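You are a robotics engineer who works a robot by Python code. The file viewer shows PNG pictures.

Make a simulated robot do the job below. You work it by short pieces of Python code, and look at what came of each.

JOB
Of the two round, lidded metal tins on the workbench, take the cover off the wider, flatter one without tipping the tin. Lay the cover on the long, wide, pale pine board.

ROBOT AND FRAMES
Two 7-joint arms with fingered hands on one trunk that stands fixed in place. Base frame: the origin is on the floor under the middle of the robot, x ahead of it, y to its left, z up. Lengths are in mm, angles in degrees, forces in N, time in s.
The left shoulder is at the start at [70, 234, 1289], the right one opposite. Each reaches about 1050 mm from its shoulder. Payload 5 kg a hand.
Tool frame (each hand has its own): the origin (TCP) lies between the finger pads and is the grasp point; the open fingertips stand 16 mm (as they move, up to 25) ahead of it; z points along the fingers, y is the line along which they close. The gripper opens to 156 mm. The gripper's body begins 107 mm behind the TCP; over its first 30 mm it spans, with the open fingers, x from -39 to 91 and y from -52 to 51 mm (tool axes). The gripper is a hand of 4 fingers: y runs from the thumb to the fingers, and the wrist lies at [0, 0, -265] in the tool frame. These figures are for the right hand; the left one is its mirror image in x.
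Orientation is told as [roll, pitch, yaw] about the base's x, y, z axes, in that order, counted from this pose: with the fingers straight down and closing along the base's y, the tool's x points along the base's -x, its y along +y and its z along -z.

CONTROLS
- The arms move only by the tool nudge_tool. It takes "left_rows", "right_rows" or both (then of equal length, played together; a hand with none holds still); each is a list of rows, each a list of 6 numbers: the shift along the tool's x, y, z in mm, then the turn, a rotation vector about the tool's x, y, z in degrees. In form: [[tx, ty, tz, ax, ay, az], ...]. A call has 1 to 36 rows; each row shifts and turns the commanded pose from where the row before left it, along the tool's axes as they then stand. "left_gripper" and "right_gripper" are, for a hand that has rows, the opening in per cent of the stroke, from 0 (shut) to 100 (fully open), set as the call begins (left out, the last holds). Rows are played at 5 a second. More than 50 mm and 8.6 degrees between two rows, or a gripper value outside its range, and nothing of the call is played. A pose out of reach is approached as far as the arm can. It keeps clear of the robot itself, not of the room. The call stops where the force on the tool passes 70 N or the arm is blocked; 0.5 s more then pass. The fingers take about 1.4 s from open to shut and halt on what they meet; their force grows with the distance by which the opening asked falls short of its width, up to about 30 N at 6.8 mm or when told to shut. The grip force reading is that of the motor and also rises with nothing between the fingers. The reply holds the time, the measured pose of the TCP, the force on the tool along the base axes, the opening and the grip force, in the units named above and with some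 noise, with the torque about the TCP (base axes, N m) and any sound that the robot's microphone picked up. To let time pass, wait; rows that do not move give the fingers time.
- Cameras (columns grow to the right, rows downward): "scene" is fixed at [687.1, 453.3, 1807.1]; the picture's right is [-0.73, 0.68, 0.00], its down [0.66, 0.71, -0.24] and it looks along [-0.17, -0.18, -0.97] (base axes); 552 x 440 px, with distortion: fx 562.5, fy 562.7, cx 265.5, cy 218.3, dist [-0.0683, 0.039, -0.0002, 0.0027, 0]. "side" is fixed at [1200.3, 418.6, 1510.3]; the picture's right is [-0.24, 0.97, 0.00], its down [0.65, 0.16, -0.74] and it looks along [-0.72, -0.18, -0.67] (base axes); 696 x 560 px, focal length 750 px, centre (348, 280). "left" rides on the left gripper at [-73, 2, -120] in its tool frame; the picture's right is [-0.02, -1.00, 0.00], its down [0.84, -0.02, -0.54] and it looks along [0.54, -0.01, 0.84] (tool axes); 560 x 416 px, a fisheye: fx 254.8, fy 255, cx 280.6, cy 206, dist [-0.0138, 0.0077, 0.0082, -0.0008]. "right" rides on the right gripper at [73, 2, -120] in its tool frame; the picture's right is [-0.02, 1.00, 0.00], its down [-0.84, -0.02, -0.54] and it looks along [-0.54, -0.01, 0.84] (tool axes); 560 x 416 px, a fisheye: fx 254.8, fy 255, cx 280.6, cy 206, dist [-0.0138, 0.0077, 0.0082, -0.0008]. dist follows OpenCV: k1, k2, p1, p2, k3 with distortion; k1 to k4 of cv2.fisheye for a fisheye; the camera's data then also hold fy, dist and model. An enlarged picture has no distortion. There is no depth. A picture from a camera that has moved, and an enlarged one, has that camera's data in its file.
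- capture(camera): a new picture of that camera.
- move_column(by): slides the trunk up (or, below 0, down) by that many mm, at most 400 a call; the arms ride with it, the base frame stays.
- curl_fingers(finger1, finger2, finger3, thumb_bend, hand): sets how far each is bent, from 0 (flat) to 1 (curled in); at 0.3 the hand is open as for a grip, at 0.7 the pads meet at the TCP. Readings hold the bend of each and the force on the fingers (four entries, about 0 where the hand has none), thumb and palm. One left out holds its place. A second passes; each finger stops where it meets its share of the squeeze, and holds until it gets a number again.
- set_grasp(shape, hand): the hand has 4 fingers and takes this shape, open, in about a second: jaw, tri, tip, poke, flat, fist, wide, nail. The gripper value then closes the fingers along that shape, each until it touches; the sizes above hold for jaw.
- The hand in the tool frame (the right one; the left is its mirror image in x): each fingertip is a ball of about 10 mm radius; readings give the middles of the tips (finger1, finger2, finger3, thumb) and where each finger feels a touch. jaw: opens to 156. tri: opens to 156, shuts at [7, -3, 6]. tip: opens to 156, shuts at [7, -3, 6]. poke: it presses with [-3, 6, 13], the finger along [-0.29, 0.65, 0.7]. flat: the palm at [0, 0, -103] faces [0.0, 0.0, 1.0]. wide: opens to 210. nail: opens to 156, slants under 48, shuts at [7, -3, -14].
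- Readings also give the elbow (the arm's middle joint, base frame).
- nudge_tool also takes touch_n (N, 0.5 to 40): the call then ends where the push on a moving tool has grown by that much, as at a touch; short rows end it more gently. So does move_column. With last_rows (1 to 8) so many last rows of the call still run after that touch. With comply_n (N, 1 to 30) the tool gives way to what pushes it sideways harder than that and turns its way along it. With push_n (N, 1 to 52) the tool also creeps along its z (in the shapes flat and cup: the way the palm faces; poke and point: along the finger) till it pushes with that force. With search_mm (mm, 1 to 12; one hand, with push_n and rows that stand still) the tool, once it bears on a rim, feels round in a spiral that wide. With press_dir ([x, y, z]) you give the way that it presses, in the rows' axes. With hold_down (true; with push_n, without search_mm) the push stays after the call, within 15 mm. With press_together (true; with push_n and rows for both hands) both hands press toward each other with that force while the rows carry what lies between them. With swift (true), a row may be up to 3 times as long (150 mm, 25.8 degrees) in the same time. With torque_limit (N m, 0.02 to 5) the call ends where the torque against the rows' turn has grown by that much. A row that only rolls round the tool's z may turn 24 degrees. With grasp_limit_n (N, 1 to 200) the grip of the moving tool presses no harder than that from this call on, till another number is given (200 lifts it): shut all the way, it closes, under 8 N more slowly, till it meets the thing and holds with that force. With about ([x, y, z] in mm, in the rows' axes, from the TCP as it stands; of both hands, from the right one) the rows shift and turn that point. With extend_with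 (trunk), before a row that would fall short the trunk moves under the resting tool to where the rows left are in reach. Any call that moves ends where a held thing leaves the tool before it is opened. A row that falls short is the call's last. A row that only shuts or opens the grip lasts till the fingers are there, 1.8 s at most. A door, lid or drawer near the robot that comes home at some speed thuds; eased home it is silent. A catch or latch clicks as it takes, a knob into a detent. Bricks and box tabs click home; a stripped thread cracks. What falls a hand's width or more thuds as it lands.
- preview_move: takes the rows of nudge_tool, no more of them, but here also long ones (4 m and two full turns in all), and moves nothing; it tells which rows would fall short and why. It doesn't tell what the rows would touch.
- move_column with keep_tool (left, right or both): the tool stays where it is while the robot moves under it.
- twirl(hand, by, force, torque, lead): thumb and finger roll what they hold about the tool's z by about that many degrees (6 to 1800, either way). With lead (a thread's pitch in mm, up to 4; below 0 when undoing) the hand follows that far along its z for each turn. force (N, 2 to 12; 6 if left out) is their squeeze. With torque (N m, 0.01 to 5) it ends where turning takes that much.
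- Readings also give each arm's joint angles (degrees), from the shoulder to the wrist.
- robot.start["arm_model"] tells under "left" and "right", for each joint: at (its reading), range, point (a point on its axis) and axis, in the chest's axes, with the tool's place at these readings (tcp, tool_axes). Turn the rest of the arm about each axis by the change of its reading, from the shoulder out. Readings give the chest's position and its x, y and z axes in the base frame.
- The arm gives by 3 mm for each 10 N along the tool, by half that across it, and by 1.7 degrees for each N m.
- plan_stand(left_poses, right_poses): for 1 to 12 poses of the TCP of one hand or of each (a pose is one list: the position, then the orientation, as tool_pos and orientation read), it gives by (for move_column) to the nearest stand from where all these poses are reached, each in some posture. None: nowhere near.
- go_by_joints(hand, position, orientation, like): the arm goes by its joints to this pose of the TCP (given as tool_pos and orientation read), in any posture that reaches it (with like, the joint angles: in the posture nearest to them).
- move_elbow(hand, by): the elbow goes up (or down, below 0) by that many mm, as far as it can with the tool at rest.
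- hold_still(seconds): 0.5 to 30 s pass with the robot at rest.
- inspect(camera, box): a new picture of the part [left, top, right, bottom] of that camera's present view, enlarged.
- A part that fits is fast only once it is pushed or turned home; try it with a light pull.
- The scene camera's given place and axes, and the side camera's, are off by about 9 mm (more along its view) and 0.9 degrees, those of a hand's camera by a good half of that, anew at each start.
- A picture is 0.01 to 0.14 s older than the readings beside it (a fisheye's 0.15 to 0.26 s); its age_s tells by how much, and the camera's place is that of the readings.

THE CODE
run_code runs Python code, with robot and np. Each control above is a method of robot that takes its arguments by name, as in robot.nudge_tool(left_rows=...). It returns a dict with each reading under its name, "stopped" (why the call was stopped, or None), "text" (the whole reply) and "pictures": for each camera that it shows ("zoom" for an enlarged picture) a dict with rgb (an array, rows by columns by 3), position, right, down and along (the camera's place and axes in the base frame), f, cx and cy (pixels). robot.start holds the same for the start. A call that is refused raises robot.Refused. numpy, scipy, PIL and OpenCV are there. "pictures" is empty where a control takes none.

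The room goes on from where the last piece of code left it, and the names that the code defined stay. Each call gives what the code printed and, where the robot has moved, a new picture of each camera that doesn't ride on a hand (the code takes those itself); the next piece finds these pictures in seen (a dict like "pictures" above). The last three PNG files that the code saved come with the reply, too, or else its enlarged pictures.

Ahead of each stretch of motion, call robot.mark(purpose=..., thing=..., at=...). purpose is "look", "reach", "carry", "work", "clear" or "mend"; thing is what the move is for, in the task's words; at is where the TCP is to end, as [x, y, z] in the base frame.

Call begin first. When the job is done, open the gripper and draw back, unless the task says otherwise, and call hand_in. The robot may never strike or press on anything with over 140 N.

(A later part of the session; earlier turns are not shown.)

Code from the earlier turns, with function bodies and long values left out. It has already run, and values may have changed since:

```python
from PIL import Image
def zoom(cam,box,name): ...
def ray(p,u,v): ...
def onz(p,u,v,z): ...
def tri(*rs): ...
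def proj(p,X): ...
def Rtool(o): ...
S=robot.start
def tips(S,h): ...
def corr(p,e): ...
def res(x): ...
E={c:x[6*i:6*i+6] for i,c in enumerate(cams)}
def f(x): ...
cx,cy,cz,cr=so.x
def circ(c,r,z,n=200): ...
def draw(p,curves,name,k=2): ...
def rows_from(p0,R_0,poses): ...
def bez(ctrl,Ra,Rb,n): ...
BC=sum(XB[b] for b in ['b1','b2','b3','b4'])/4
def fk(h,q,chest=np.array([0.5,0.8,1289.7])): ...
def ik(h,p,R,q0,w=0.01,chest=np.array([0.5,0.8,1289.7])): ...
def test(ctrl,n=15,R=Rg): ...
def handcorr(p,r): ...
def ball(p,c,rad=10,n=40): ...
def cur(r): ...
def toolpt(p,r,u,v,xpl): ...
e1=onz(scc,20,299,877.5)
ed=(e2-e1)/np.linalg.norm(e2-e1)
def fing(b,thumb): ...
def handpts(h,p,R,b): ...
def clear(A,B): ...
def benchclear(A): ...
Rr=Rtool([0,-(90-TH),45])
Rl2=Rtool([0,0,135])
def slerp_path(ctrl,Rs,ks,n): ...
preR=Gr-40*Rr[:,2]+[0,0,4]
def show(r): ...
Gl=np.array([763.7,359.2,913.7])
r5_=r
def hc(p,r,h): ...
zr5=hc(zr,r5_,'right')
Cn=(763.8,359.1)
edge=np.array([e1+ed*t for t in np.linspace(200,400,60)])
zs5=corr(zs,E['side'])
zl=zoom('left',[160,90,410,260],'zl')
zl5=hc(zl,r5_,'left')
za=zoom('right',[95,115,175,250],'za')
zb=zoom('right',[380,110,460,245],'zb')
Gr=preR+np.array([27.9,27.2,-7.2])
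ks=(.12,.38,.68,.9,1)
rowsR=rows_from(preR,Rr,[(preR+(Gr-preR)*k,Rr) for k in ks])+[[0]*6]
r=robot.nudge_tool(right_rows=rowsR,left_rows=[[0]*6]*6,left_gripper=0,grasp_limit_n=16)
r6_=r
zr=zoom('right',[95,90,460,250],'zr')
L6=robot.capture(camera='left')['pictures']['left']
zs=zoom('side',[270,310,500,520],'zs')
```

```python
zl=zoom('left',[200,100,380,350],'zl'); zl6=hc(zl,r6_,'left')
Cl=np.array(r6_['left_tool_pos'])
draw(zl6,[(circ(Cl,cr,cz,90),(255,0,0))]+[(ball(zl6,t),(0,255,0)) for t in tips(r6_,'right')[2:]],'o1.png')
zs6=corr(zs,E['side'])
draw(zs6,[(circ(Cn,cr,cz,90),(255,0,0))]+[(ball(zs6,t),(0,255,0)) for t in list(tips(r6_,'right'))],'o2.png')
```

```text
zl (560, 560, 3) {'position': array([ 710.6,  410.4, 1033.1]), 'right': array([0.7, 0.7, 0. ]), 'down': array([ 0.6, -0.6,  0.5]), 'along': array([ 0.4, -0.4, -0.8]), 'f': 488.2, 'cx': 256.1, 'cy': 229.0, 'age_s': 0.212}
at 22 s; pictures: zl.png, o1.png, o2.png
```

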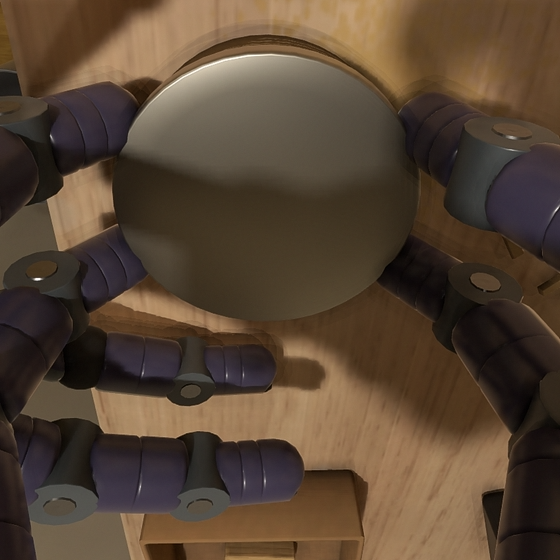

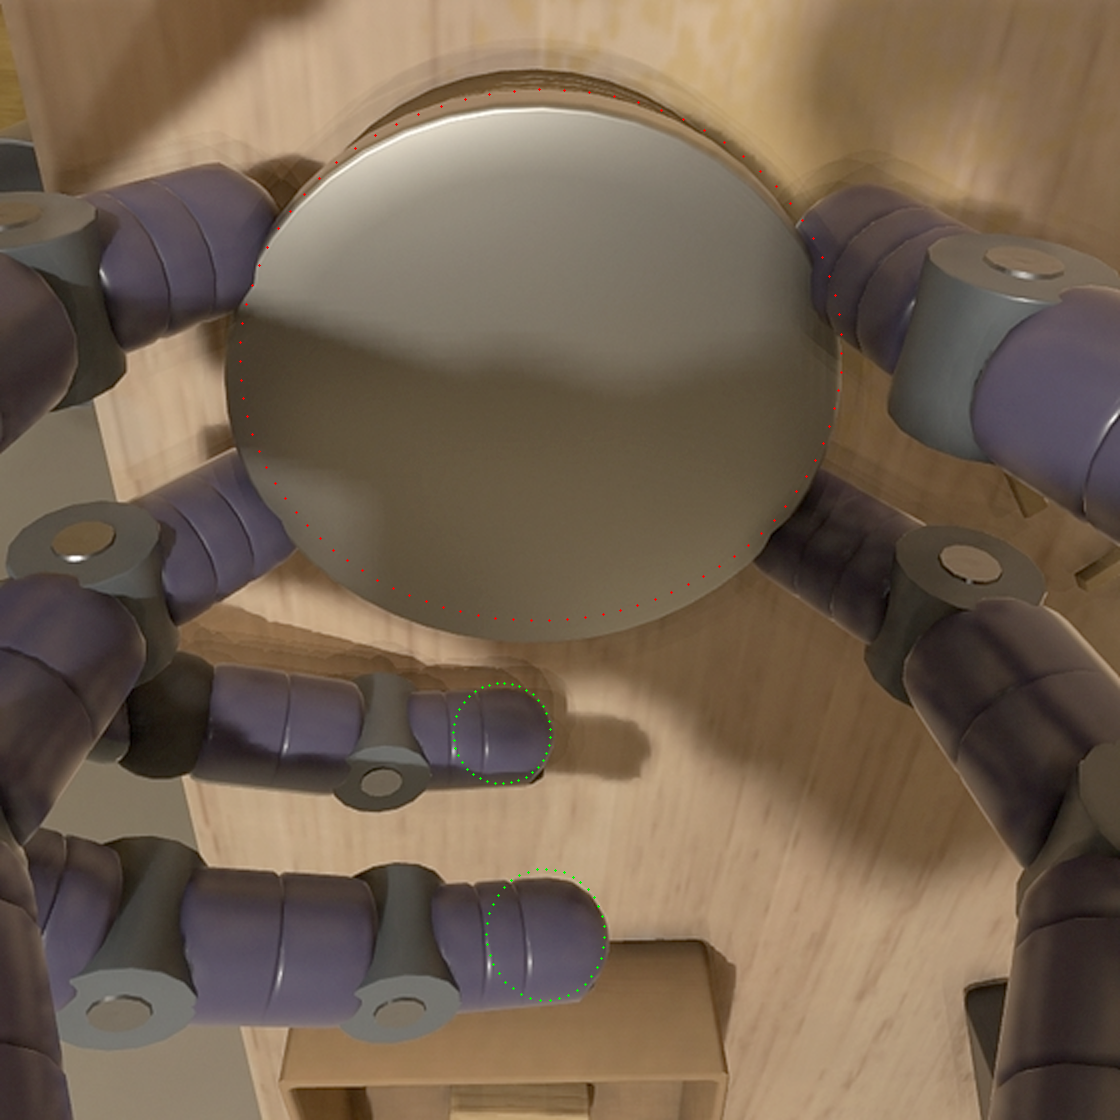

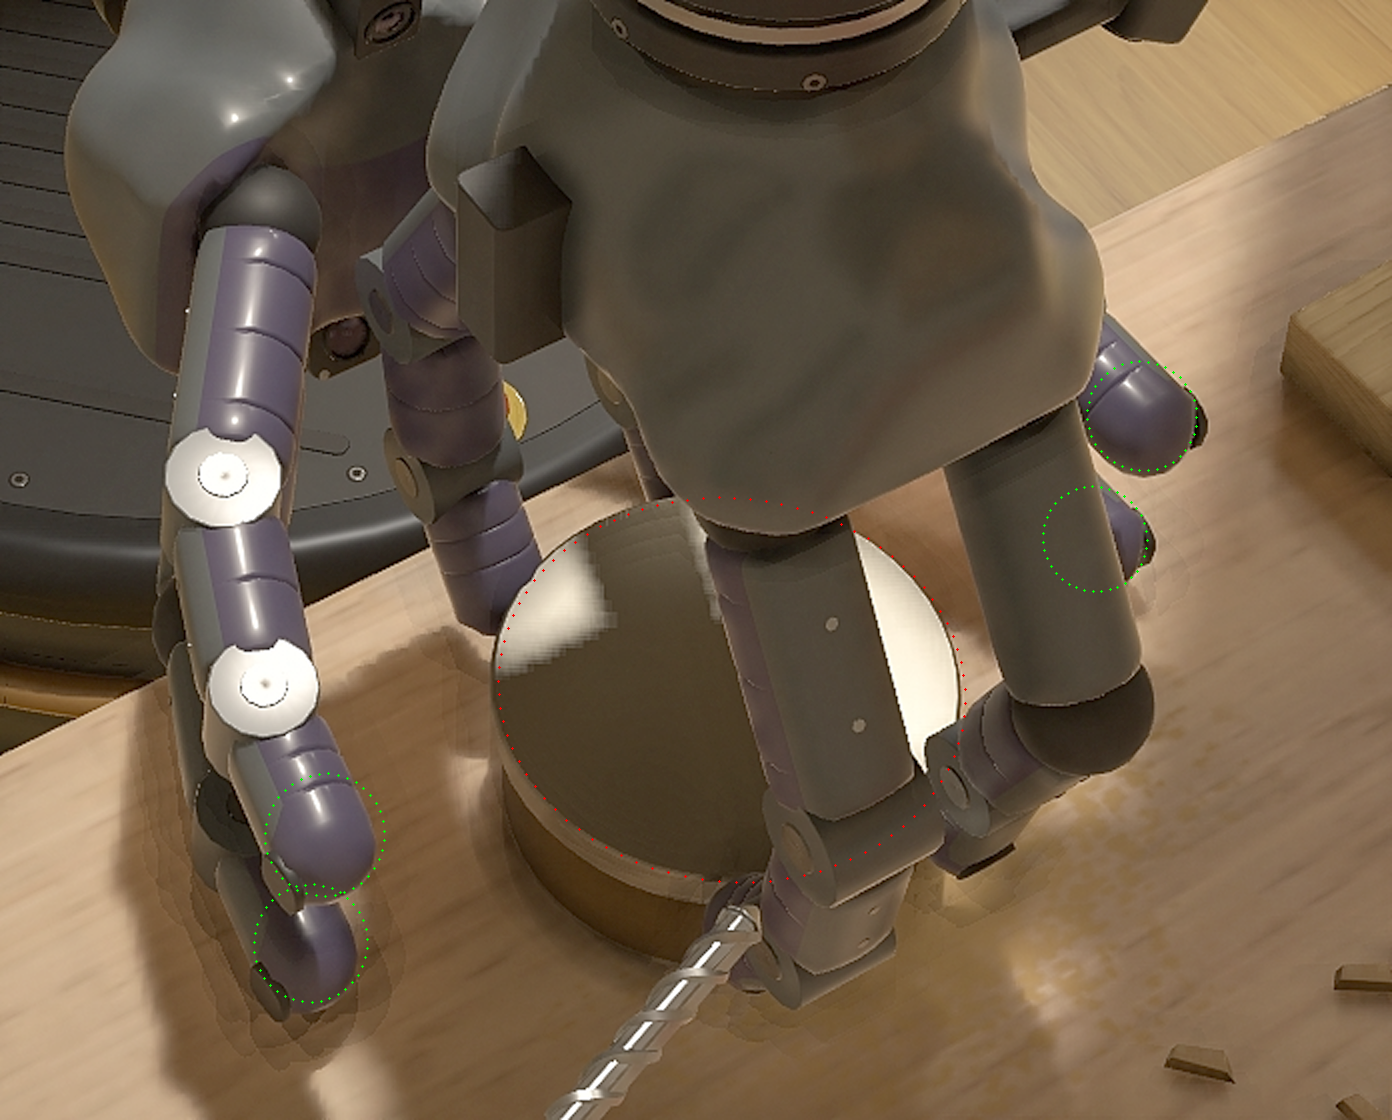

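```python
robot.mark(purpose='work',thing='hold the body of the wider, flatter tin',at=[float(v) for v in Gr])
r=robot.curl_fingers(finger1=0.7,thumb_bend=0.7,hand='right')
show(r); r7_=r
L7=robot.capture(camera='left')['pictures']['left']
Image.fromarray(L7['rgb']).resize((1120,832),Image.LANCZOS).save('left.png')
zr=zoom('right',[170,110,380,230],'zr')
zs=zoom('side',[290,350,480,520],'zs')
```

```text
time_s: 23.6
left_tool_pos: [762.0, 360.4, 913.6]
left_orientation: [0.0, -0.1, 134.9]
left_wrist_force: [-3.2, 1.8, 0.1]
left_mean force: [-0.3, 0.35, -0.09]
left_moment: [0.05, 0.07, 0.02]
left_grip_width: 67.4
left_grasp_force: 16.2
left_shape: jaw
left_bend: [0.53, 0.53, 0.53, 0.52]
left_finger forces: [15.5, 14.1, 13.2, 0.0, 14.7, 0.1]
left_fingertips: [[-21.7, 43.3, 5.4], [21.8, 43.2, 6.8], [22.2, -44.0, 5.9], [-23.0, -42.9, 6.4]]
left_touch: [[-18.4, 37.1, 6.4], [19.2, 37.1, 4.7], [18.5, -36.3, 5.1], [-20.8, -37.3, 4.4]]
left_joint angles: [65.4, 38.3, -54.6, 48.9, -117.1, 91.3, 49.3]
left_elbow: [344.2, 429.8, 1186.8]
right_tool_pos: [762.3, 355.7, 915.2]
right_orientation: [-0.3, -79.9, 45.1]
right_wrist_force: [2.2, -2.7, -0.9]
right_mean force: [0.4, -0.26, -0.3]
right_moment: [-0.05, -0.03, -0.01]
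right_grip_width: 81.9
right_grasp_force: 2.0
right_shape: fingers
right_bend: [0.46, 0.3, 0.3, 0.34]
right_finger forces: [0.0, 0.0, 0.0, 0.1, 4.4, 0.0]
right_fingertips: [[21.8, 53.9, 13.5], [-22.2, 87.0, 5.8], [-22.3, -86.8, 5.5], [21.8, -42.3, 15.4]]
right_touch: [-, -, -, [22.3, -35.9, 10.1]]
right_joint angles: [43.9, -7.8, -56.2, 48.5, -158.0, 3.1, 99.8]
right_elbow: [324.0, -159.0, 1052.0]
chest position: [0.8, 1.6, 1287.0]
tipsL [[716.  345.2 908.2]
 [746.8 314.5 906.8]
 [808.8 375.7 907.7]
 [776.1 407.  907.2]]
tipsR [[731.1 400.6 891.3]
 [707.8 424.2 936. ]
 [830.1 300.7 936.3]
 [800.2 333.7 891.1]]
zr (560, 560, 3) {'position': array([669.5, 264.9, 864.4]), 'right': array([-0.7,  0.7,  0. ]), 'down': array([-0.3, -0.3,  0.9]), 'along': array([0.7, 0.6, 0.4]), 'f': 604.7, 'cx': 296.8, 'cy': 378.0, 'age_s': 0.206}
zs (560, 696, 3) {'position': array([1200.3,  418.6, 1510.3]), 'right': array([-0.2,  1. ,  0. ]), 'down': array([ 0.6,  0.2, -0.7]), 'along': array([-0.7, -0.2, -0.7]), 'f': 2471.4, 'cx': 226.1, 'cy': -230.6, 'age_s': 0.12}
at 24 s; pictures: scene, side, left.png, zr.png, zs.png
```

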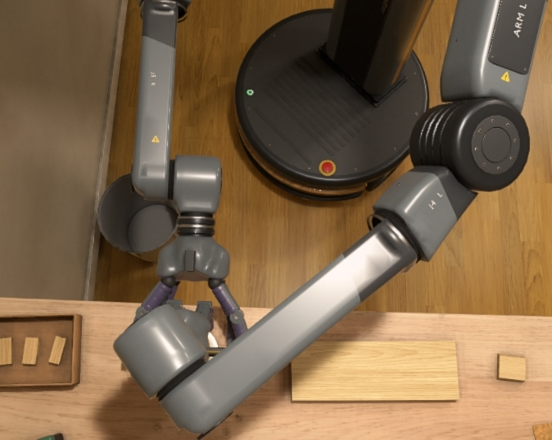

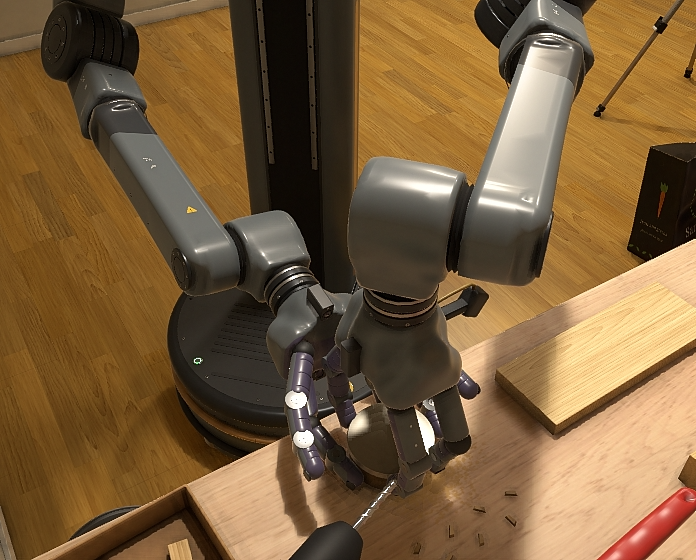

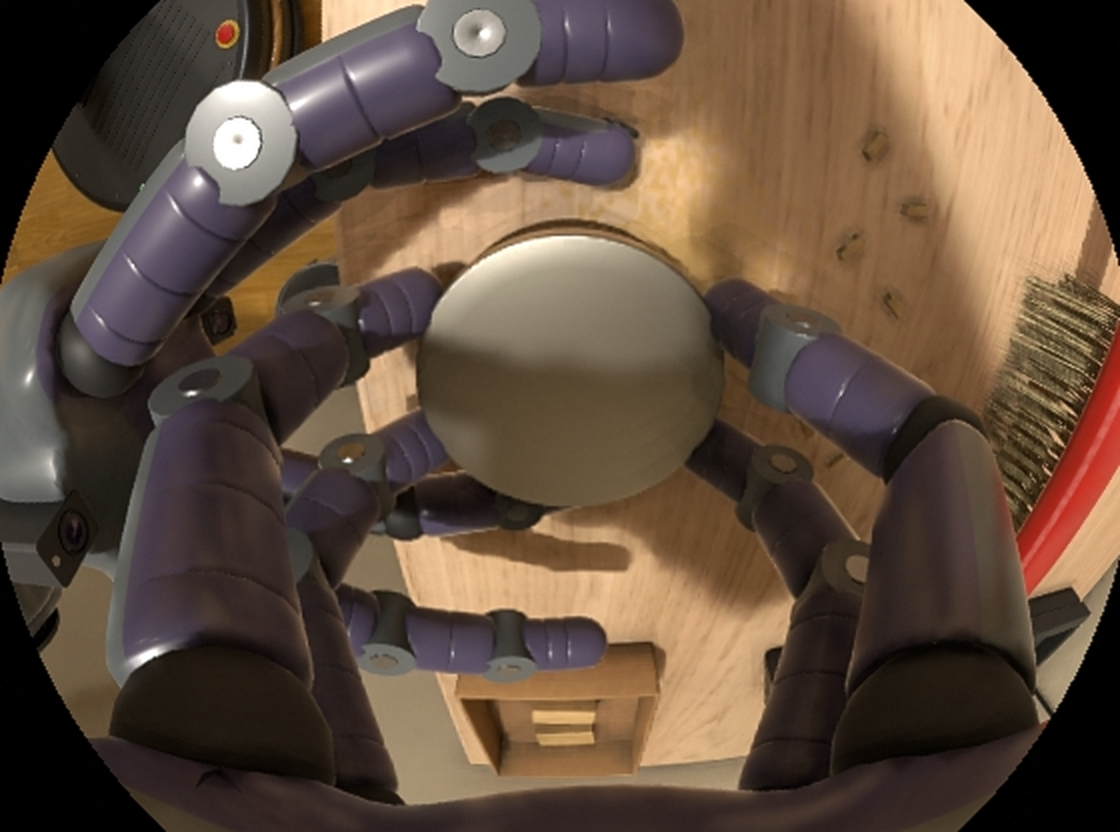

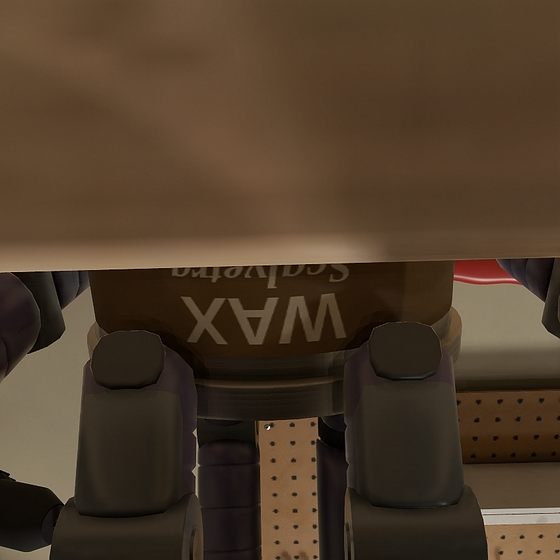

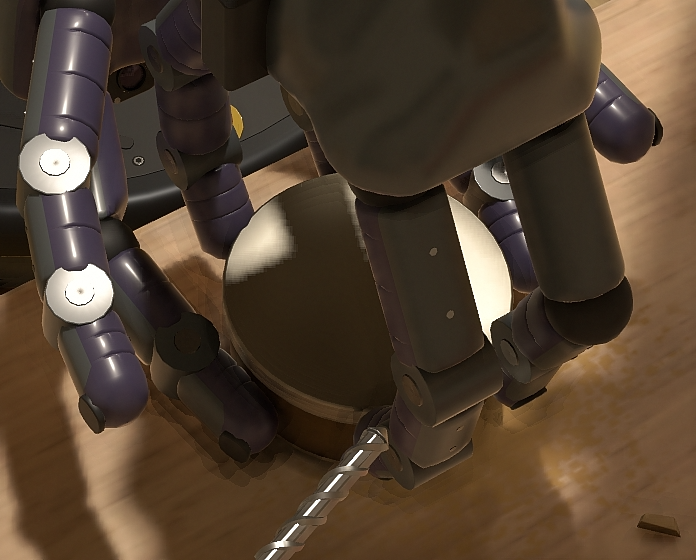

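```python
r=robot.hold_still(seconds=0.5)
show(r); r7_=r
L7=robot.capture(camera='left')['pictures']['left']
Image.fromarray(L7['rgb']).resize((1120,832),Image.LANCZOS).save('left.png')
zr=zoom('right',[170,110,380,230],'zr')
zs=zoom('side',[290,350,480,520],'zs')
```

```text
time_s: 24.1
left_tool_pos: [762.0, 361.1, 912.4]
left_orientation: [0.0, -0.3, 135.0]
left_wrist_force: [-4.7, 3.8, 0.0]
left_mean force: [-3.53, 3.08, 0.11]
left_moment: [0.08, 0.07, 0.03]
left_grip_width: 67.4
left_grasp_force: 16.4
left_shape: jaw
left_bend: [0.53, 0.53, 0.53, 0.52]
left_finger forces: [15.8, 14.0, 13.0, 0.1, 15.0, 0.0]
left_fingertips: [[-21.7, 43.3, 5.4], [21.8, 43.2, 6.8], [22.2, -44.0, 5.9], [-23.0, -42.9, 6.4]]
left_touch: [[-18.9, 37.4, 6.6], [19.0, 36.7, 4.6], [19.5, -36.2, 5.6], [-19.4, -37.0, 5.2]]
left_joint angles: [65.4, 38.3, -54.7, 48.9, -117.1, 91.4, 49.3]
left_elbow: [344.2, 429.8, 1186.8]
right_tool_pos: [764.2, 355.6, 916.0]
right_orientation: [-1.1, -79.9, 45.7]
right_wrist_force: [3.5, -3.4, 0.6]
right_mean force: [3.91, -3.14, -0.17]
right_moment: [-0.06, -0.11, -0.01]
right_grip_width: 77.0
right_grasp_force: 8.5
right_shape: fingers
right_bend: [0.47, 0.3, 0.3, 0.67]
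right_finger forces: [5.8, 0.0, 0.0, 0.1, 11.1, 0.0]
right_fingertips: [[22.4, 53.0, 14.0], [-22.2, 87.0, 5.8], [-22.3, -86.8, 5.5], [22.9, -39.2, 15.8]]
right_touch: [[21.5, 46.1, 10.8], -, -, [21.9, -32.9, 9.3]]
right_joint angles: [43.9, -7.8, -56.1, 48.5, -158.2, 3.1, 99.7]
right_elbow: [324.0, -159.0, 1052.0]
chest position: [0.8, 1.6, 1287.0]
tipsL [[716.  345.8 907.1]
 [746.8 315.2 905.5]
 [808.8 376.5 906.4]
 [776.  407.7 906.1]]
tipsR [[734.  400.2 891.3]
 [709.9 424.3 936.5]
 [831.8 300.4 937.3]
 [800.  335.7 890.8]]
zr (560, 560, 3) {'position': array([670.2, 263.8, 863.7]), 'right': array([-0.7,  0.7,  0. ]), 'down': array([-0.3, -0.3,  0.9]), 'along': array([0.7, 0.6, 0.4]), 'f': 604.7, 'cx': 296.8, 'cy': 378.0, 'age_s': 0.184}
zs (560, 696, 3) {'position': array([1200.3,  418.6, 1510.3]), 'right': array([-0.2,  1. ,  0. ]), 'down': array([ 0.6,  0.2, -0.7]), 'along': array([-0.7, -0.2, -0.7]), 'f': 2471.4, 'cx': 226.1, 'cy': -230.6, 'age_s': 0.131}
at 24 s; pictures: scene, side, left.png, zr.png, zs.png
```

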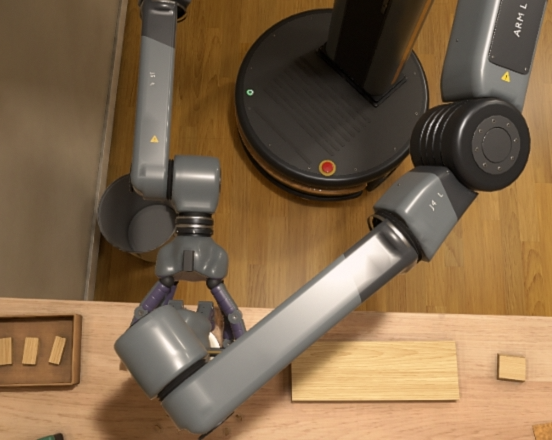

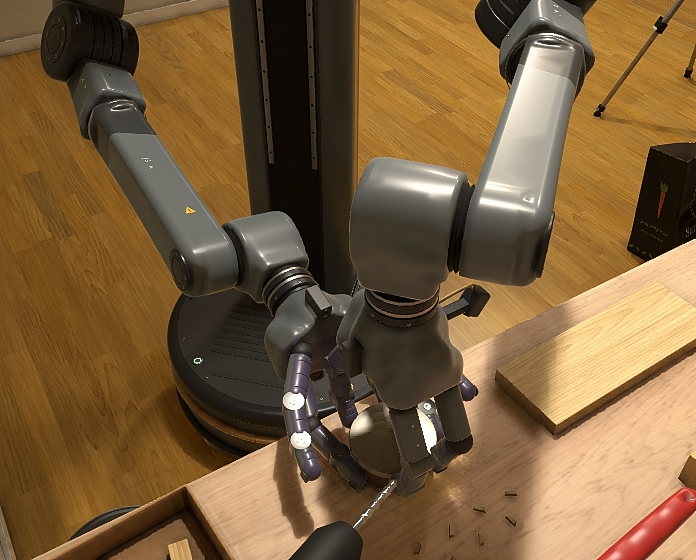

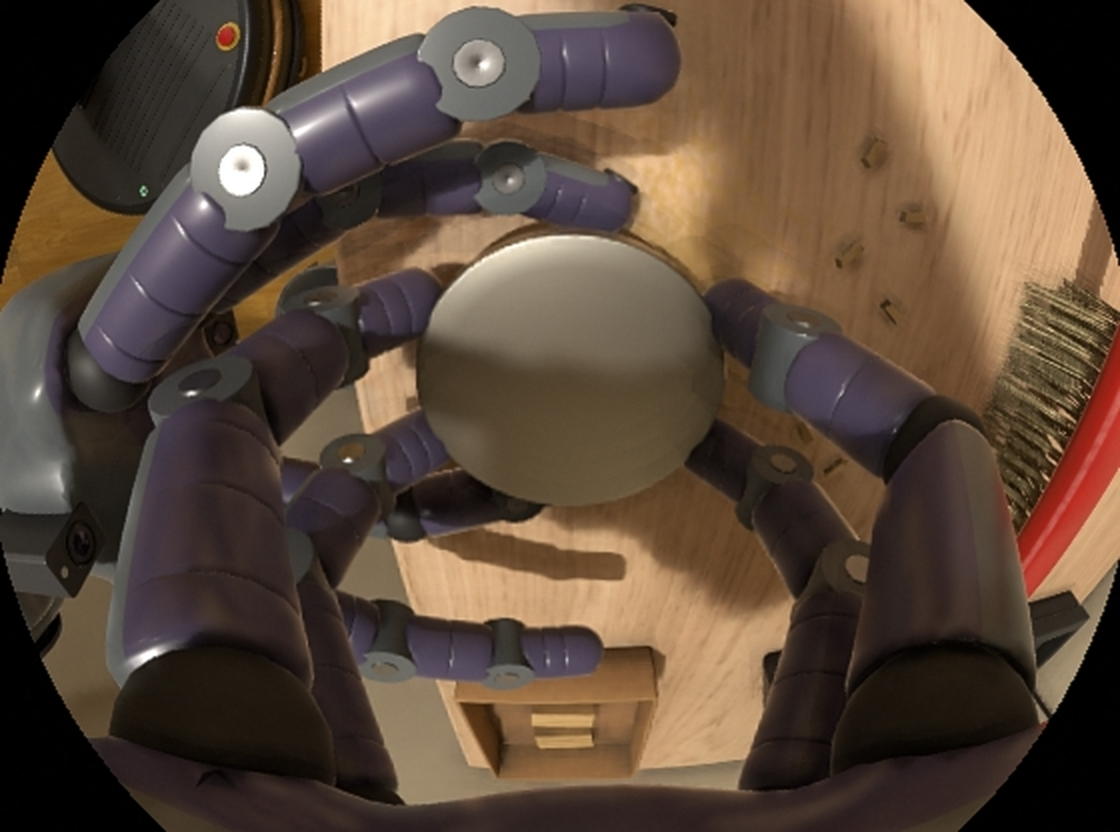

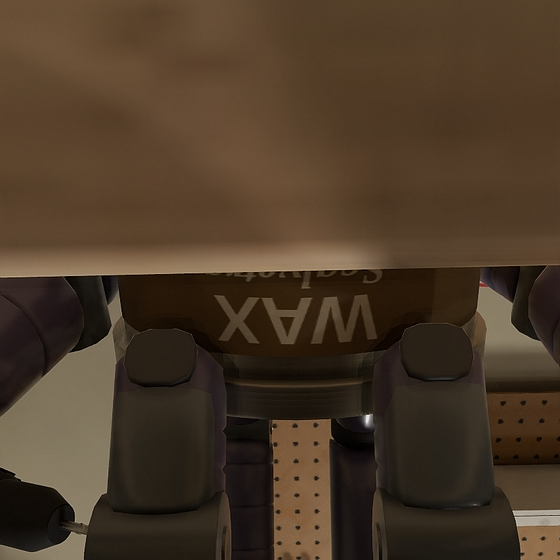

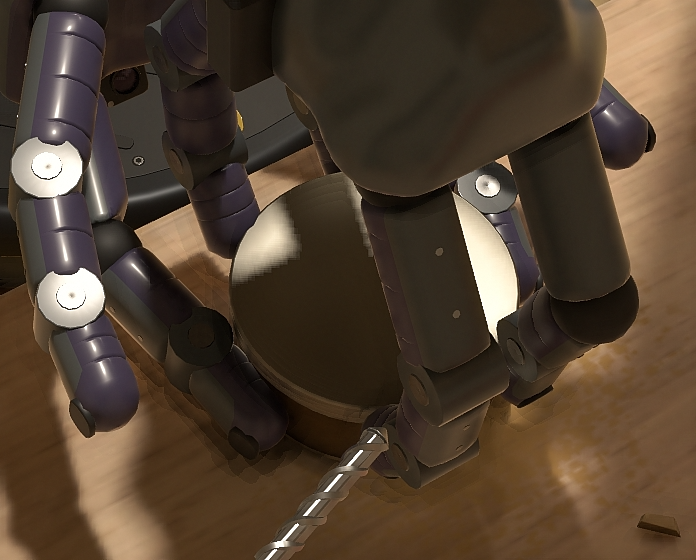

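```python
dR=Rr.T@np.array([0,0,-2.5])+np.array([0,-3.5,0])
rowsR=[[float(v) for v in dR/2]+[0,0,0]]*2+[[0]*6]*10
rowsL=[[0]*6]*2+[[0,0,-d,0,0,0] for d in (1,1.5,1.5,1.5,1.5,1.5,1.5,1.5,1.5,1.5)]
robot.mark(purpose='work',thing='pull the cover off the wider, flatter tin',at=[763.7,359.2,928.2])
r=robot.nudge_tool(left_rows=rowsL,right_rows=rowsR)
show(r); r8_=r
zr=zoom('right',[170,110,380,230],'zr')
zs=zoom('side',[290,350,480,520],'zs')
```

```text
time_s: 27.7
left_tool_pos: [764.4, 359.8, 927.8]
left_orientation: [-0.1, -0.1, 135.0]
left_wrist_force: [0.5, -1.1, 0.2]
left_moment: [0.02, -0.03, -0.03]
left_grip_width: 67.3
left_grasp_force: 15.9
left_shape: jaw
left_bend: [0.53, 0.53, 0.53, 0.53]
left_finger forces: [15.6, 14.8, 15.0, 0.0, 14.6, 0.0]
left_fingertips: [[-21.7, 43.3, 5.4], [21.8, 43.2, 6.8], [22.2, -44.0, 5.9], [-22.5, -42.6, 5.5]]
left_touch: [[-17.9, 36.5, 6.0], [18.9, 37.0, 5.2], [19.0, -37.1, 6.4], [-19.1, -36.9, 5.7]]
left_joint angles: [66.3, 38.4, -54.6, 49.4, -116.9, 92.4, 49.5]
left_elbow: [344.2, 428.7, 1189.6]
right_tool_pos: [763.5, 353.6, 913.0]
right_orientation: [-1.9, -80.1, 46.9]
right_wrist_force: [1.4, -1.0, 1.7]
right_moment: [-0.06, -0.06, -0.03]
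right_grip_width: 76.1
right_grasp_force: 8.2
right_shape: fingers
right_bend: [0.45, 0.3, 0.3, 0.69]
right_finger forces: [8.5, 0.0, 0.0, 0.0, 9.1, 0.0]
right_fingertips: [[22.3, 56.0, 12.0], [-22.2, 87.0, 5.8], [-22.3, -86.8, 5.5], [22.4, -35.5, 15.6]]
right_touch: [[23.1, 50.9, 10.5], -, -, [21.8, -29.2, 8.9]]
right_joint angles: [44.1, -7.9, -56.5, 47.7, -157.9, 2.4, 99.6]
right_elbow: [323.8, -156.9, 1055.1]
chest position: [0.6, 1.3, 1287.0]
heard: pop
tipsL [[718.4 344.5 922.4]
 [749.3 313.9 920.9]
 [811.2 375.2 921.9]
 [778.6 405.8 922.4]]
tipsR [[729.6 398.7 888.7]
 [708.6 421.9 933.4]
 [831.4 298.9 934.5]
 [796.9 336.6 888.5]]
zr (560, 560, 3) {'position': array([670.4, 263.8, 862.4]), 'right': array([-0.7,  0.7,  0. ]), 'down': array([-0.3, -0.3,  0.9]), 'along': array([0.7, 0.6, 0.4]), 'f': 604.7, 'cx': 296.8, 'cy': 378.0, 'age_s': 0.211}
zs (560, 696, 3) {'position': array([1200.3,  418.6, 1510.3]), 'right': array([-0.2,  1. ,  0. ]), 'down': array([ 0.6,  0.2, -0.7]), 'along': array([-0.7, -0.2, -0.7]), 'f': 2471.4, 'cx': 226.1, 'cy': -230.6, 'age_s': 0.124}
at 28 s; pictures: scene, side, zr.png, zs.png
```

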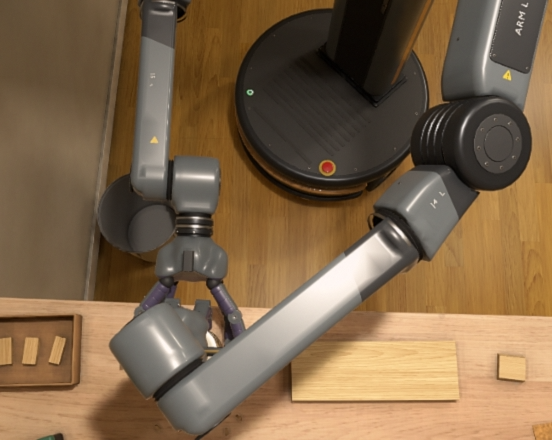

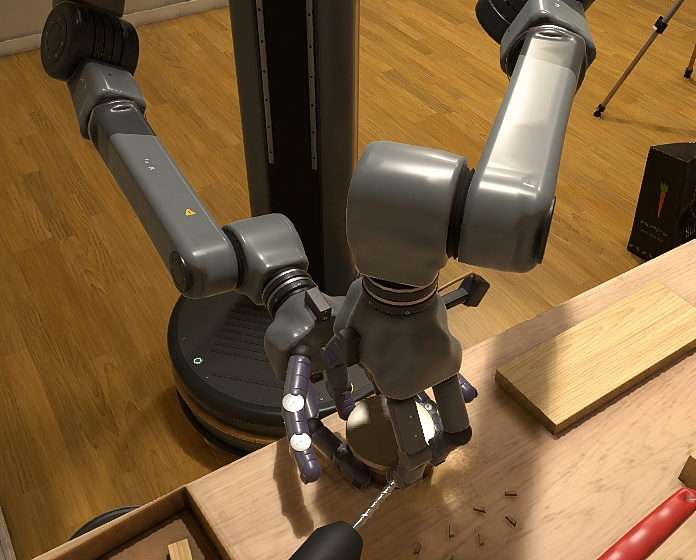

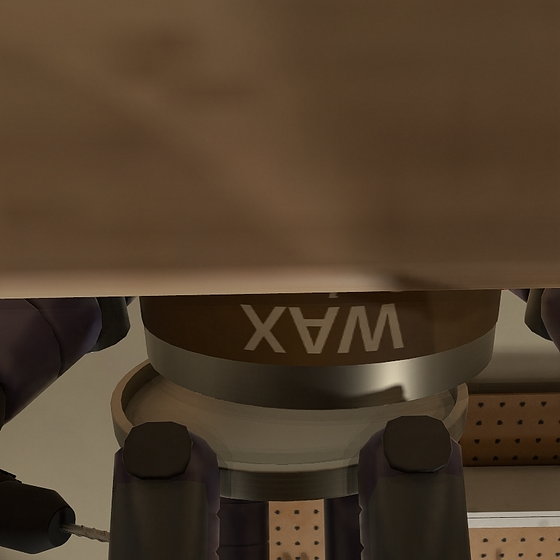

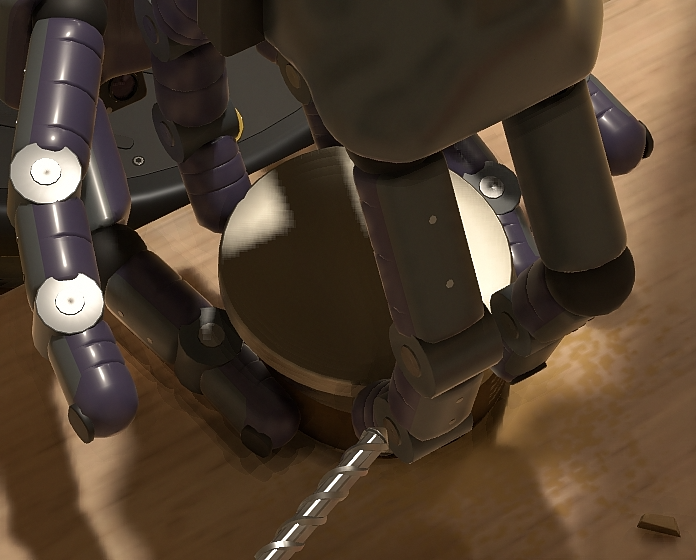

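```python
Lc=Gl+[0,0,14.5]           # commanded left pose
Rc=Gr+Rr@dR                # commanded right pose
up=Lc+[0,0,42]
rowsL1=rows_from(Lc,Rl2,bez([Lc,up],Rl2,Rl2,5))
Rl3=Rtool([0,0,137])
hovB=np.array([BC[0],BC[1],932.])
N=14
pathL=bez([up,up+[-25,28,45],hovB+[20,-22,90],hovB],Rl2,Rl3,N)
back=Rc-135*Rr[:,2]+[0,0,25]
pathR=bez([Rc,Rc-60*Rr[:,2],back],Rr,Rr,9); pathR+= [pathR[-1]]*(N-9)
for (a,A),(b,B) in zip(pathL,pathR):
    H=handpts('right',b,B,[.3]*4); print(a,round(clear(handpts('left',a,A,[.53]*4),H)),round(benchclear(H)),end=' | ')
rowsL2=rows_from(up,Rl2,pathL); rowsR2=rows_from(Rc,Rr,pathR)
print(np.linalg.norm(np.array(rowsL2)[:,:3],axis=1).max())
print(robot.preview_move(left_rows=rowsL1+rowsL2+[[0,0,25,0,0,0]],right_rows=[[0]*6]*5+rowsR2+[[0]*6])['text'])
```

```text
[761.6 361.6 973.6] 24 4 | [754.5 369.5 981.1] 25 7 | [742.4 383.1 989.2] 23 12 | [726.  401.5 995.9] 20 19 | [ 706.5  423.4 1000.5] 31 27 | [ 684.9  447.7 1002.4] 41 41 | [ 662.3  473.  1001.3] 61 57 | [640.  498.1 996.9] 88 68 | [619.  521.6 988.9] 113 73 | [600.8 542.  977.3] 136 73 | [586.8 557.6 962.8] 153 73 | [578.  567.4 947.8] 163 73 | [573.9 571.9 936.4] 168 73 | [572.9 573.1 932. ] 170 73 | 33.904763367342454
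every row is in reach
left fingertips at the last pose, as now bent (base frame): [[527.0, 557.0, 901.0], [559.0, 527.0, 901.0], [618.0, 589.0, 901.0], [586.0, 619.0, 901.0]]
right fingertips at the last pose, as now bent (base frame): [[637.0, 306.0, 938.0], [616.0, 329.0, 983.0], [739.0, 206.0, 983.0], [704.0, 244.0, 938.0]]
at 28 s; pictures: scene, side
```

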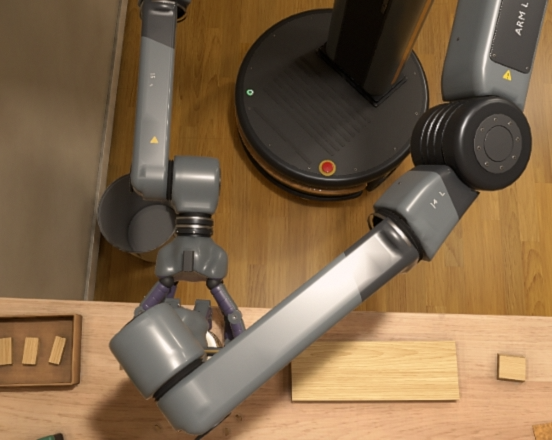

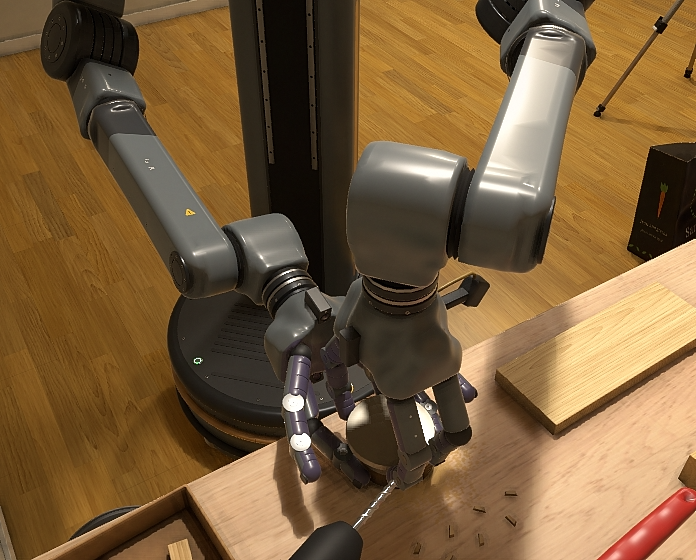

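```python
up=Lc+[0,0,48]
rowsL1=rows_from(Lc,Rl2,bez([Lc,up],Rl2,Rl2,5))
Rc2=Rc+[0,0,3]
rowsR1=[[0]*6]*2+rows_from(Rc,Rr,[(Rc+[0,0,k],Rr) for k in (1,2,3)])
robot.mark(purpose='carry',thing='cover, to the pale pine board',at=[float(v) for v in hovB])
r=robot.nudge_tool(left_rows=rowsL1,right_rows=rowsR1,right_gripper=100)
print(r['stopped'],r['right_grip_width'],r['right_finger forces'],r['right_fingertips'],r['left_finger forces'])
ok=r['stopped'] is None and max(r['right_finger forces'])<.6 and r['right_fingertips'][3][1]<-62 and r['right_fingertips'][0][1]>68
if ok:
    pathL=bez([up,up+[-25,28,40],hovB+[20,-22,90],hovB],Rl2,Rl3,N)
    pathR=bez([Rc2,Rc2-60*Rr[:,2],back],Rr,Rr,9); pathR+= [pathR[-1]]*(N-9)
    r=robot.nudge_tool(left_rows=rows_from(up,Rl2,pathL),right_rows=rows_from(Rc2,Rr,pathR))
show(r); r9_=r
L9=robot.capture(camera='left')['pictures']['left']
Image.fromarray(L9['rgb']).resize((1120,832),Image.LANCZOS).save('left.png')
zs=zoom('side',[500,250,696,440],'zs')
```

```text
None 153.9 [0.0, 0.0, 0.1, 0.0, 0.0, 0.1] [[22.1, 87.6, 5.7], [-22.2, 87.0, 5.8], [-22.3, -86.8, 5.5], [22.3, -86.9, 5.6]] [15.6, 14.8, 15.1, 0.0, 14.6, 0.0]
time_s: 32.5
left_tool_pos: [573.3, 574.0, 930.7]
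left_orientation: [0.1, 0.0, 136.9]
left_wrist_force: [-0.4, 0.1, 0.1]
left_moment: [-0.01, 0.02, 0.01]
left_grip_width: 67.3
left_grasp_force: 16.3
left_shape: jaw
left_bend: [0.53, 0.53, 0.53, 0.53]
left_finger forces: [16.0, 14.7, 15.7, 0.0, 14.9, 0.0]
left_fingertips: [[-21.7, 43.3, 5.4], [21.8, 43.2, 6.8], [22.2, -44.0, 5.9], [-22.5, -42.6, 5.5]]
left_touch: [[-18.9, 36.9, 6.1], [18.6, 36.8, 6.4], [19.4, -36.3, 5.1], [-18.9, -37.7, 4.9]]
left_joint angles: [45.8, 78.8, -50.1, 76.5, -96.6, 84.7, 41.9]
left_elbow: [149.6, 573.0, 1240.7]
right_tool_pos: [671.3, 261.0, 960.9]
right_orientation: [-1.0, -79.8, 45.9]
right_wrist_force: [-0.3, 0.8, 0.3]
right_moment: [-0.01, 0.01, -0.01]
right_grip_width: 155.4
right_grasp_force: 0.0
right_shape: jaw
right_bend: [0.3, 0.3, 0.3, 0.3]
right_finger forces: [0.1, 0.1, 0.0, 0.0, 0.1, 0.1]
right_fingertips: [[22.1, 87.6, 5.7], [-22.2, 87.0, 5.8], [-22.3, -86.8, 5.5], [21.8, -88.2, 5.8]]
right_joint angles: [15.9, 2.2, -38.0, 86.8, -148.1, 19.3, 69.4]
right_elbow: [191.8, -226.3, 959.0]
chest position: [0.7, 1.6, 1286.9]
tipsL [[527.9 557.2 925.4]
 [559.7 527.6 924. ]
 [619.6 591.  924.7]
 [586.  620.5 925.1]]
tipsR [[610.7 324.2 937.9]
 [616.7 329.5 981.5]
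 [739.2 206.2 982.1]
 [734.9 199.8 938.7]]
zs (560, 696, 3) {'position': array([1200.3,  418.6, 1510.3]), 'right': array([-0.2,  1. ,  0. ]), 'down': array([ 0.6,  0.2, -0.7]), 'along': array([-0.7, -0.2, -0.7]), 'f': 2211.3, 'cx': -329.7, 'cy': 88.4, 'age_s': 0.104}
at 33 s; pictures: scene, side, left.png, zs.png
```

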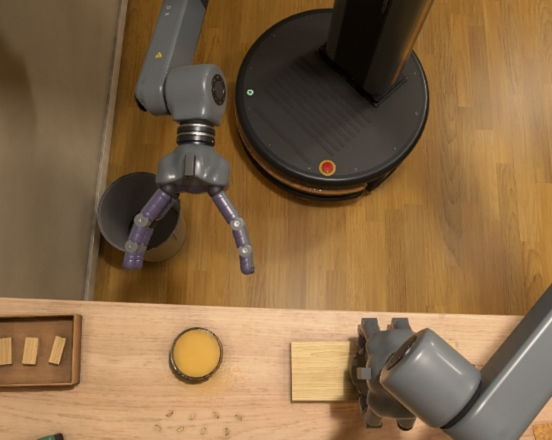

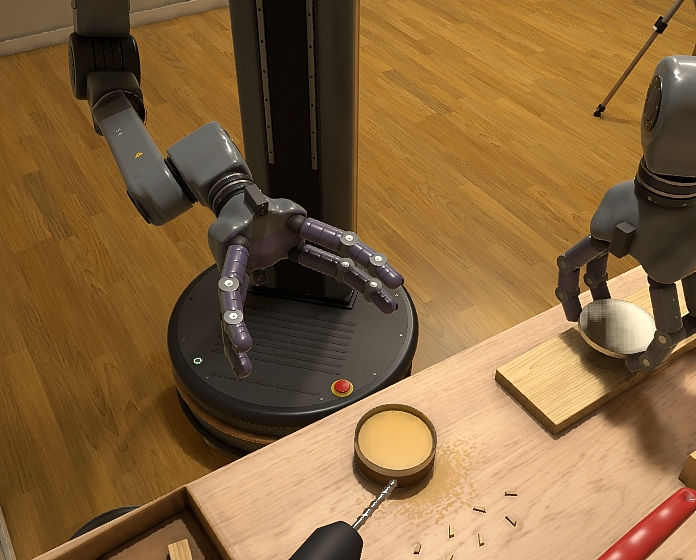

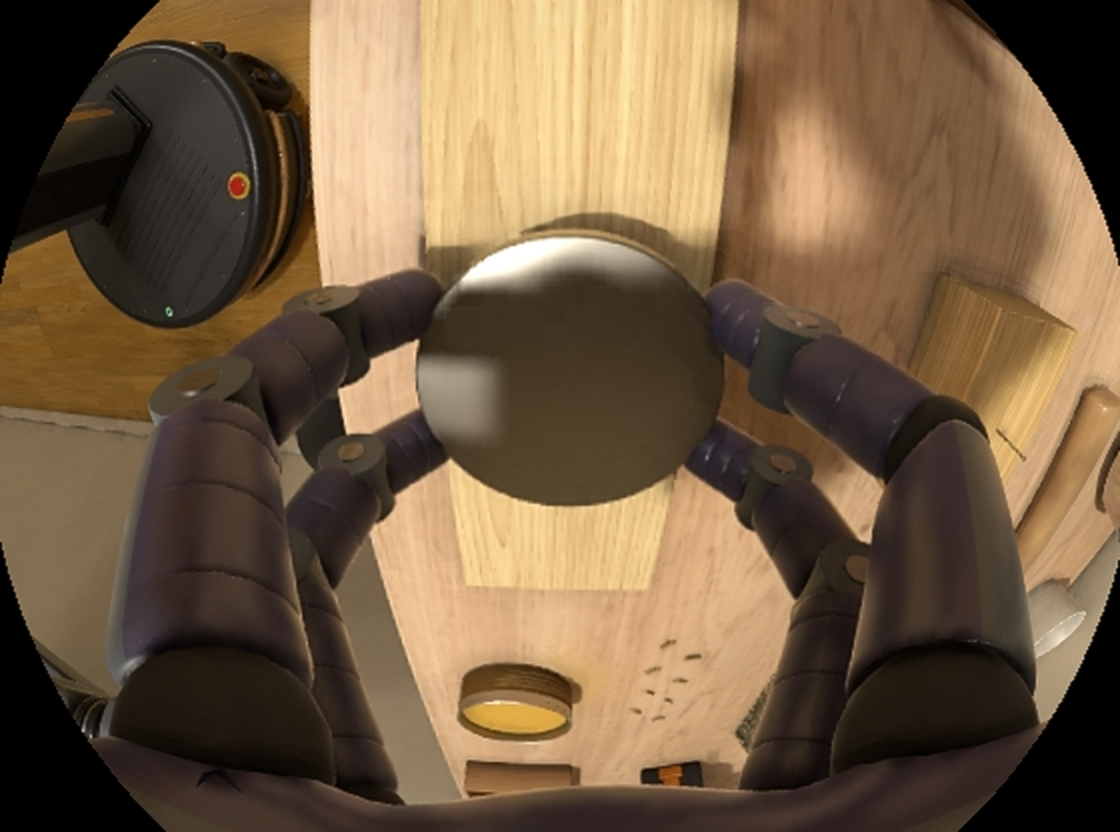

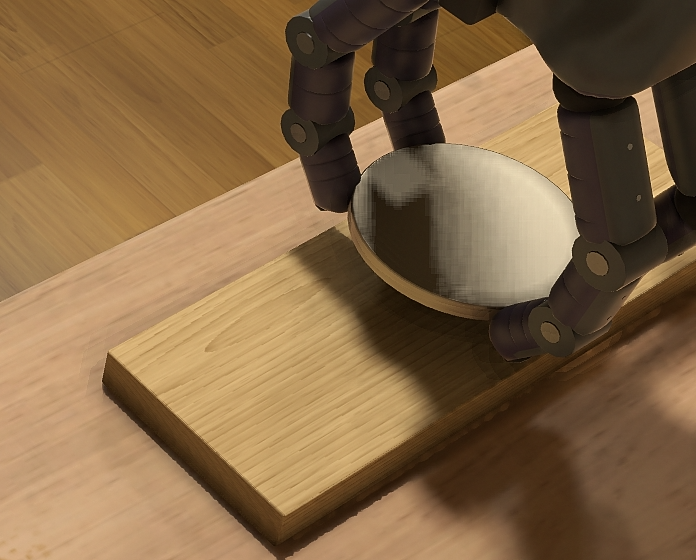

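```python
robot.mark(purpose='carry',thing='cover, onto the pale pine board',at=[float(BC[0]),float(BC[1]),910.])
r=robot.nudge_tool(left_rows=[[0,0,d,0,0,0] for d in (4,5,4,3,2,1.5,1.5,1.5,1.5,1.5)],touch_n=2.5)
show(r); r10_=r
zs=zoom('side',[540,270,696,410],'zs')
zr=zoom('right',[380,90,520,230],'zr')
```

```text
time_s: 34.3
left_tool_pos: [572.9, 574.4, 915.6]
left_orientation: [0.0, 0.0, 136.9]
left_wrist_force: [-0.6, 0.3, 0.3]
left_moment: [0.05, -0.08, -0.01]
left_grip_width: 67.3
left_grasp_force: 16.0
left_shape: jaw
left_bend: [0.53, 0.53, 0.53, 0.53]
left_finger forces: [16.0, 14.6, 16.7, 0.0, 15.1, 0.0]
left_fingertips: [[-21.7, 43.3, 5.4], [21.8, 43.2, 6.8], [22.2, -44.0, 5.9], [-22.5, -42.6, 5.5]]
left_touch: [[-19.1, 36.6, 5.3], [18.9, 37.1, 6.3], [20.1, -37.9, 5.8], [-18.9, -37.2, 4.4]]
left_joint angles: [44.7, 78.4, -50.6, 76.0, -96.7, 83.0, 41.9]
left_elbow: [151.5, 572.9, 1234.9]
right_tool_pos: [671.1, 260.9, 961.1]
right_orientation: [-1.0, -79.9, 45.9]
right_wrist_force: [-0.2, 0.9, 0.4]
right_moment: [0.01, -0.01, -0.02]
right_grip_width: 155.4
right_grasp_force: 0.1
right_shape: jaw
right_bend: [0.3, 0.3, 0.3, 0.3]
right_finger forces: [0.0, 0.0, 0.1, 0.0, 0.0, 0.1]
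right_fingertips: [[22.1, 87.6, 5.7], [-22.2, 87.0, 5.8], [-22.3, -86.8, 5.5], [21.8, -88.2, 5.8]]
right_joint angles: [15.9, 2.2, -38.0, 86.8, -148.1, 19.3, 69.4]
right_elbow: [191.8, -226.3, 959.0]
chest position: [0.4, 1.5, 1286.9]
stopped in row 6 (left hand): the force on the tool changed by as much as was asked; the commanded pose now lies on the row's line, as far along as the tool got
tipsL [[527.5 557.6 910.2]
 [559.3 528.  908.8]
 [619.2 591.4 909.7]
 [585.6 620.9 910.1]]
tipsR [[610.5 324.1 938.1]
 [616.4 329.3 981.7]
 [738.9 206.1 982.4]
 [734.8 199.7 938.9]]
zs (560, 696, 3) {'position': array([1200.3,  418.6, 1510.3]), 'right': array([-0.2,  1. ,  0. ]), 'down': array([ 0.6,  0.2, -0.7]), 'along': array([-0.7, -0.2, -0.7]), 'f': 3001.0, 'cx': -696.0, 'cy': 40.0, 'age_s': 0.108}
zr (560, 560, 3) {'position': array([577.1, 171. , 910.6]), 'right': array([-0.7,  0.7,  0. ]), 'down': array([-0.3, -0.3,  0.9]), 'along': array([0.7, 0.6, 0.4]), 'f': 499.4, 'cx': -206.5, 'cy': 430.9, 'age_s': 0.195}
at 34 s; pictures: scene, side, zs.png, zr.png
```

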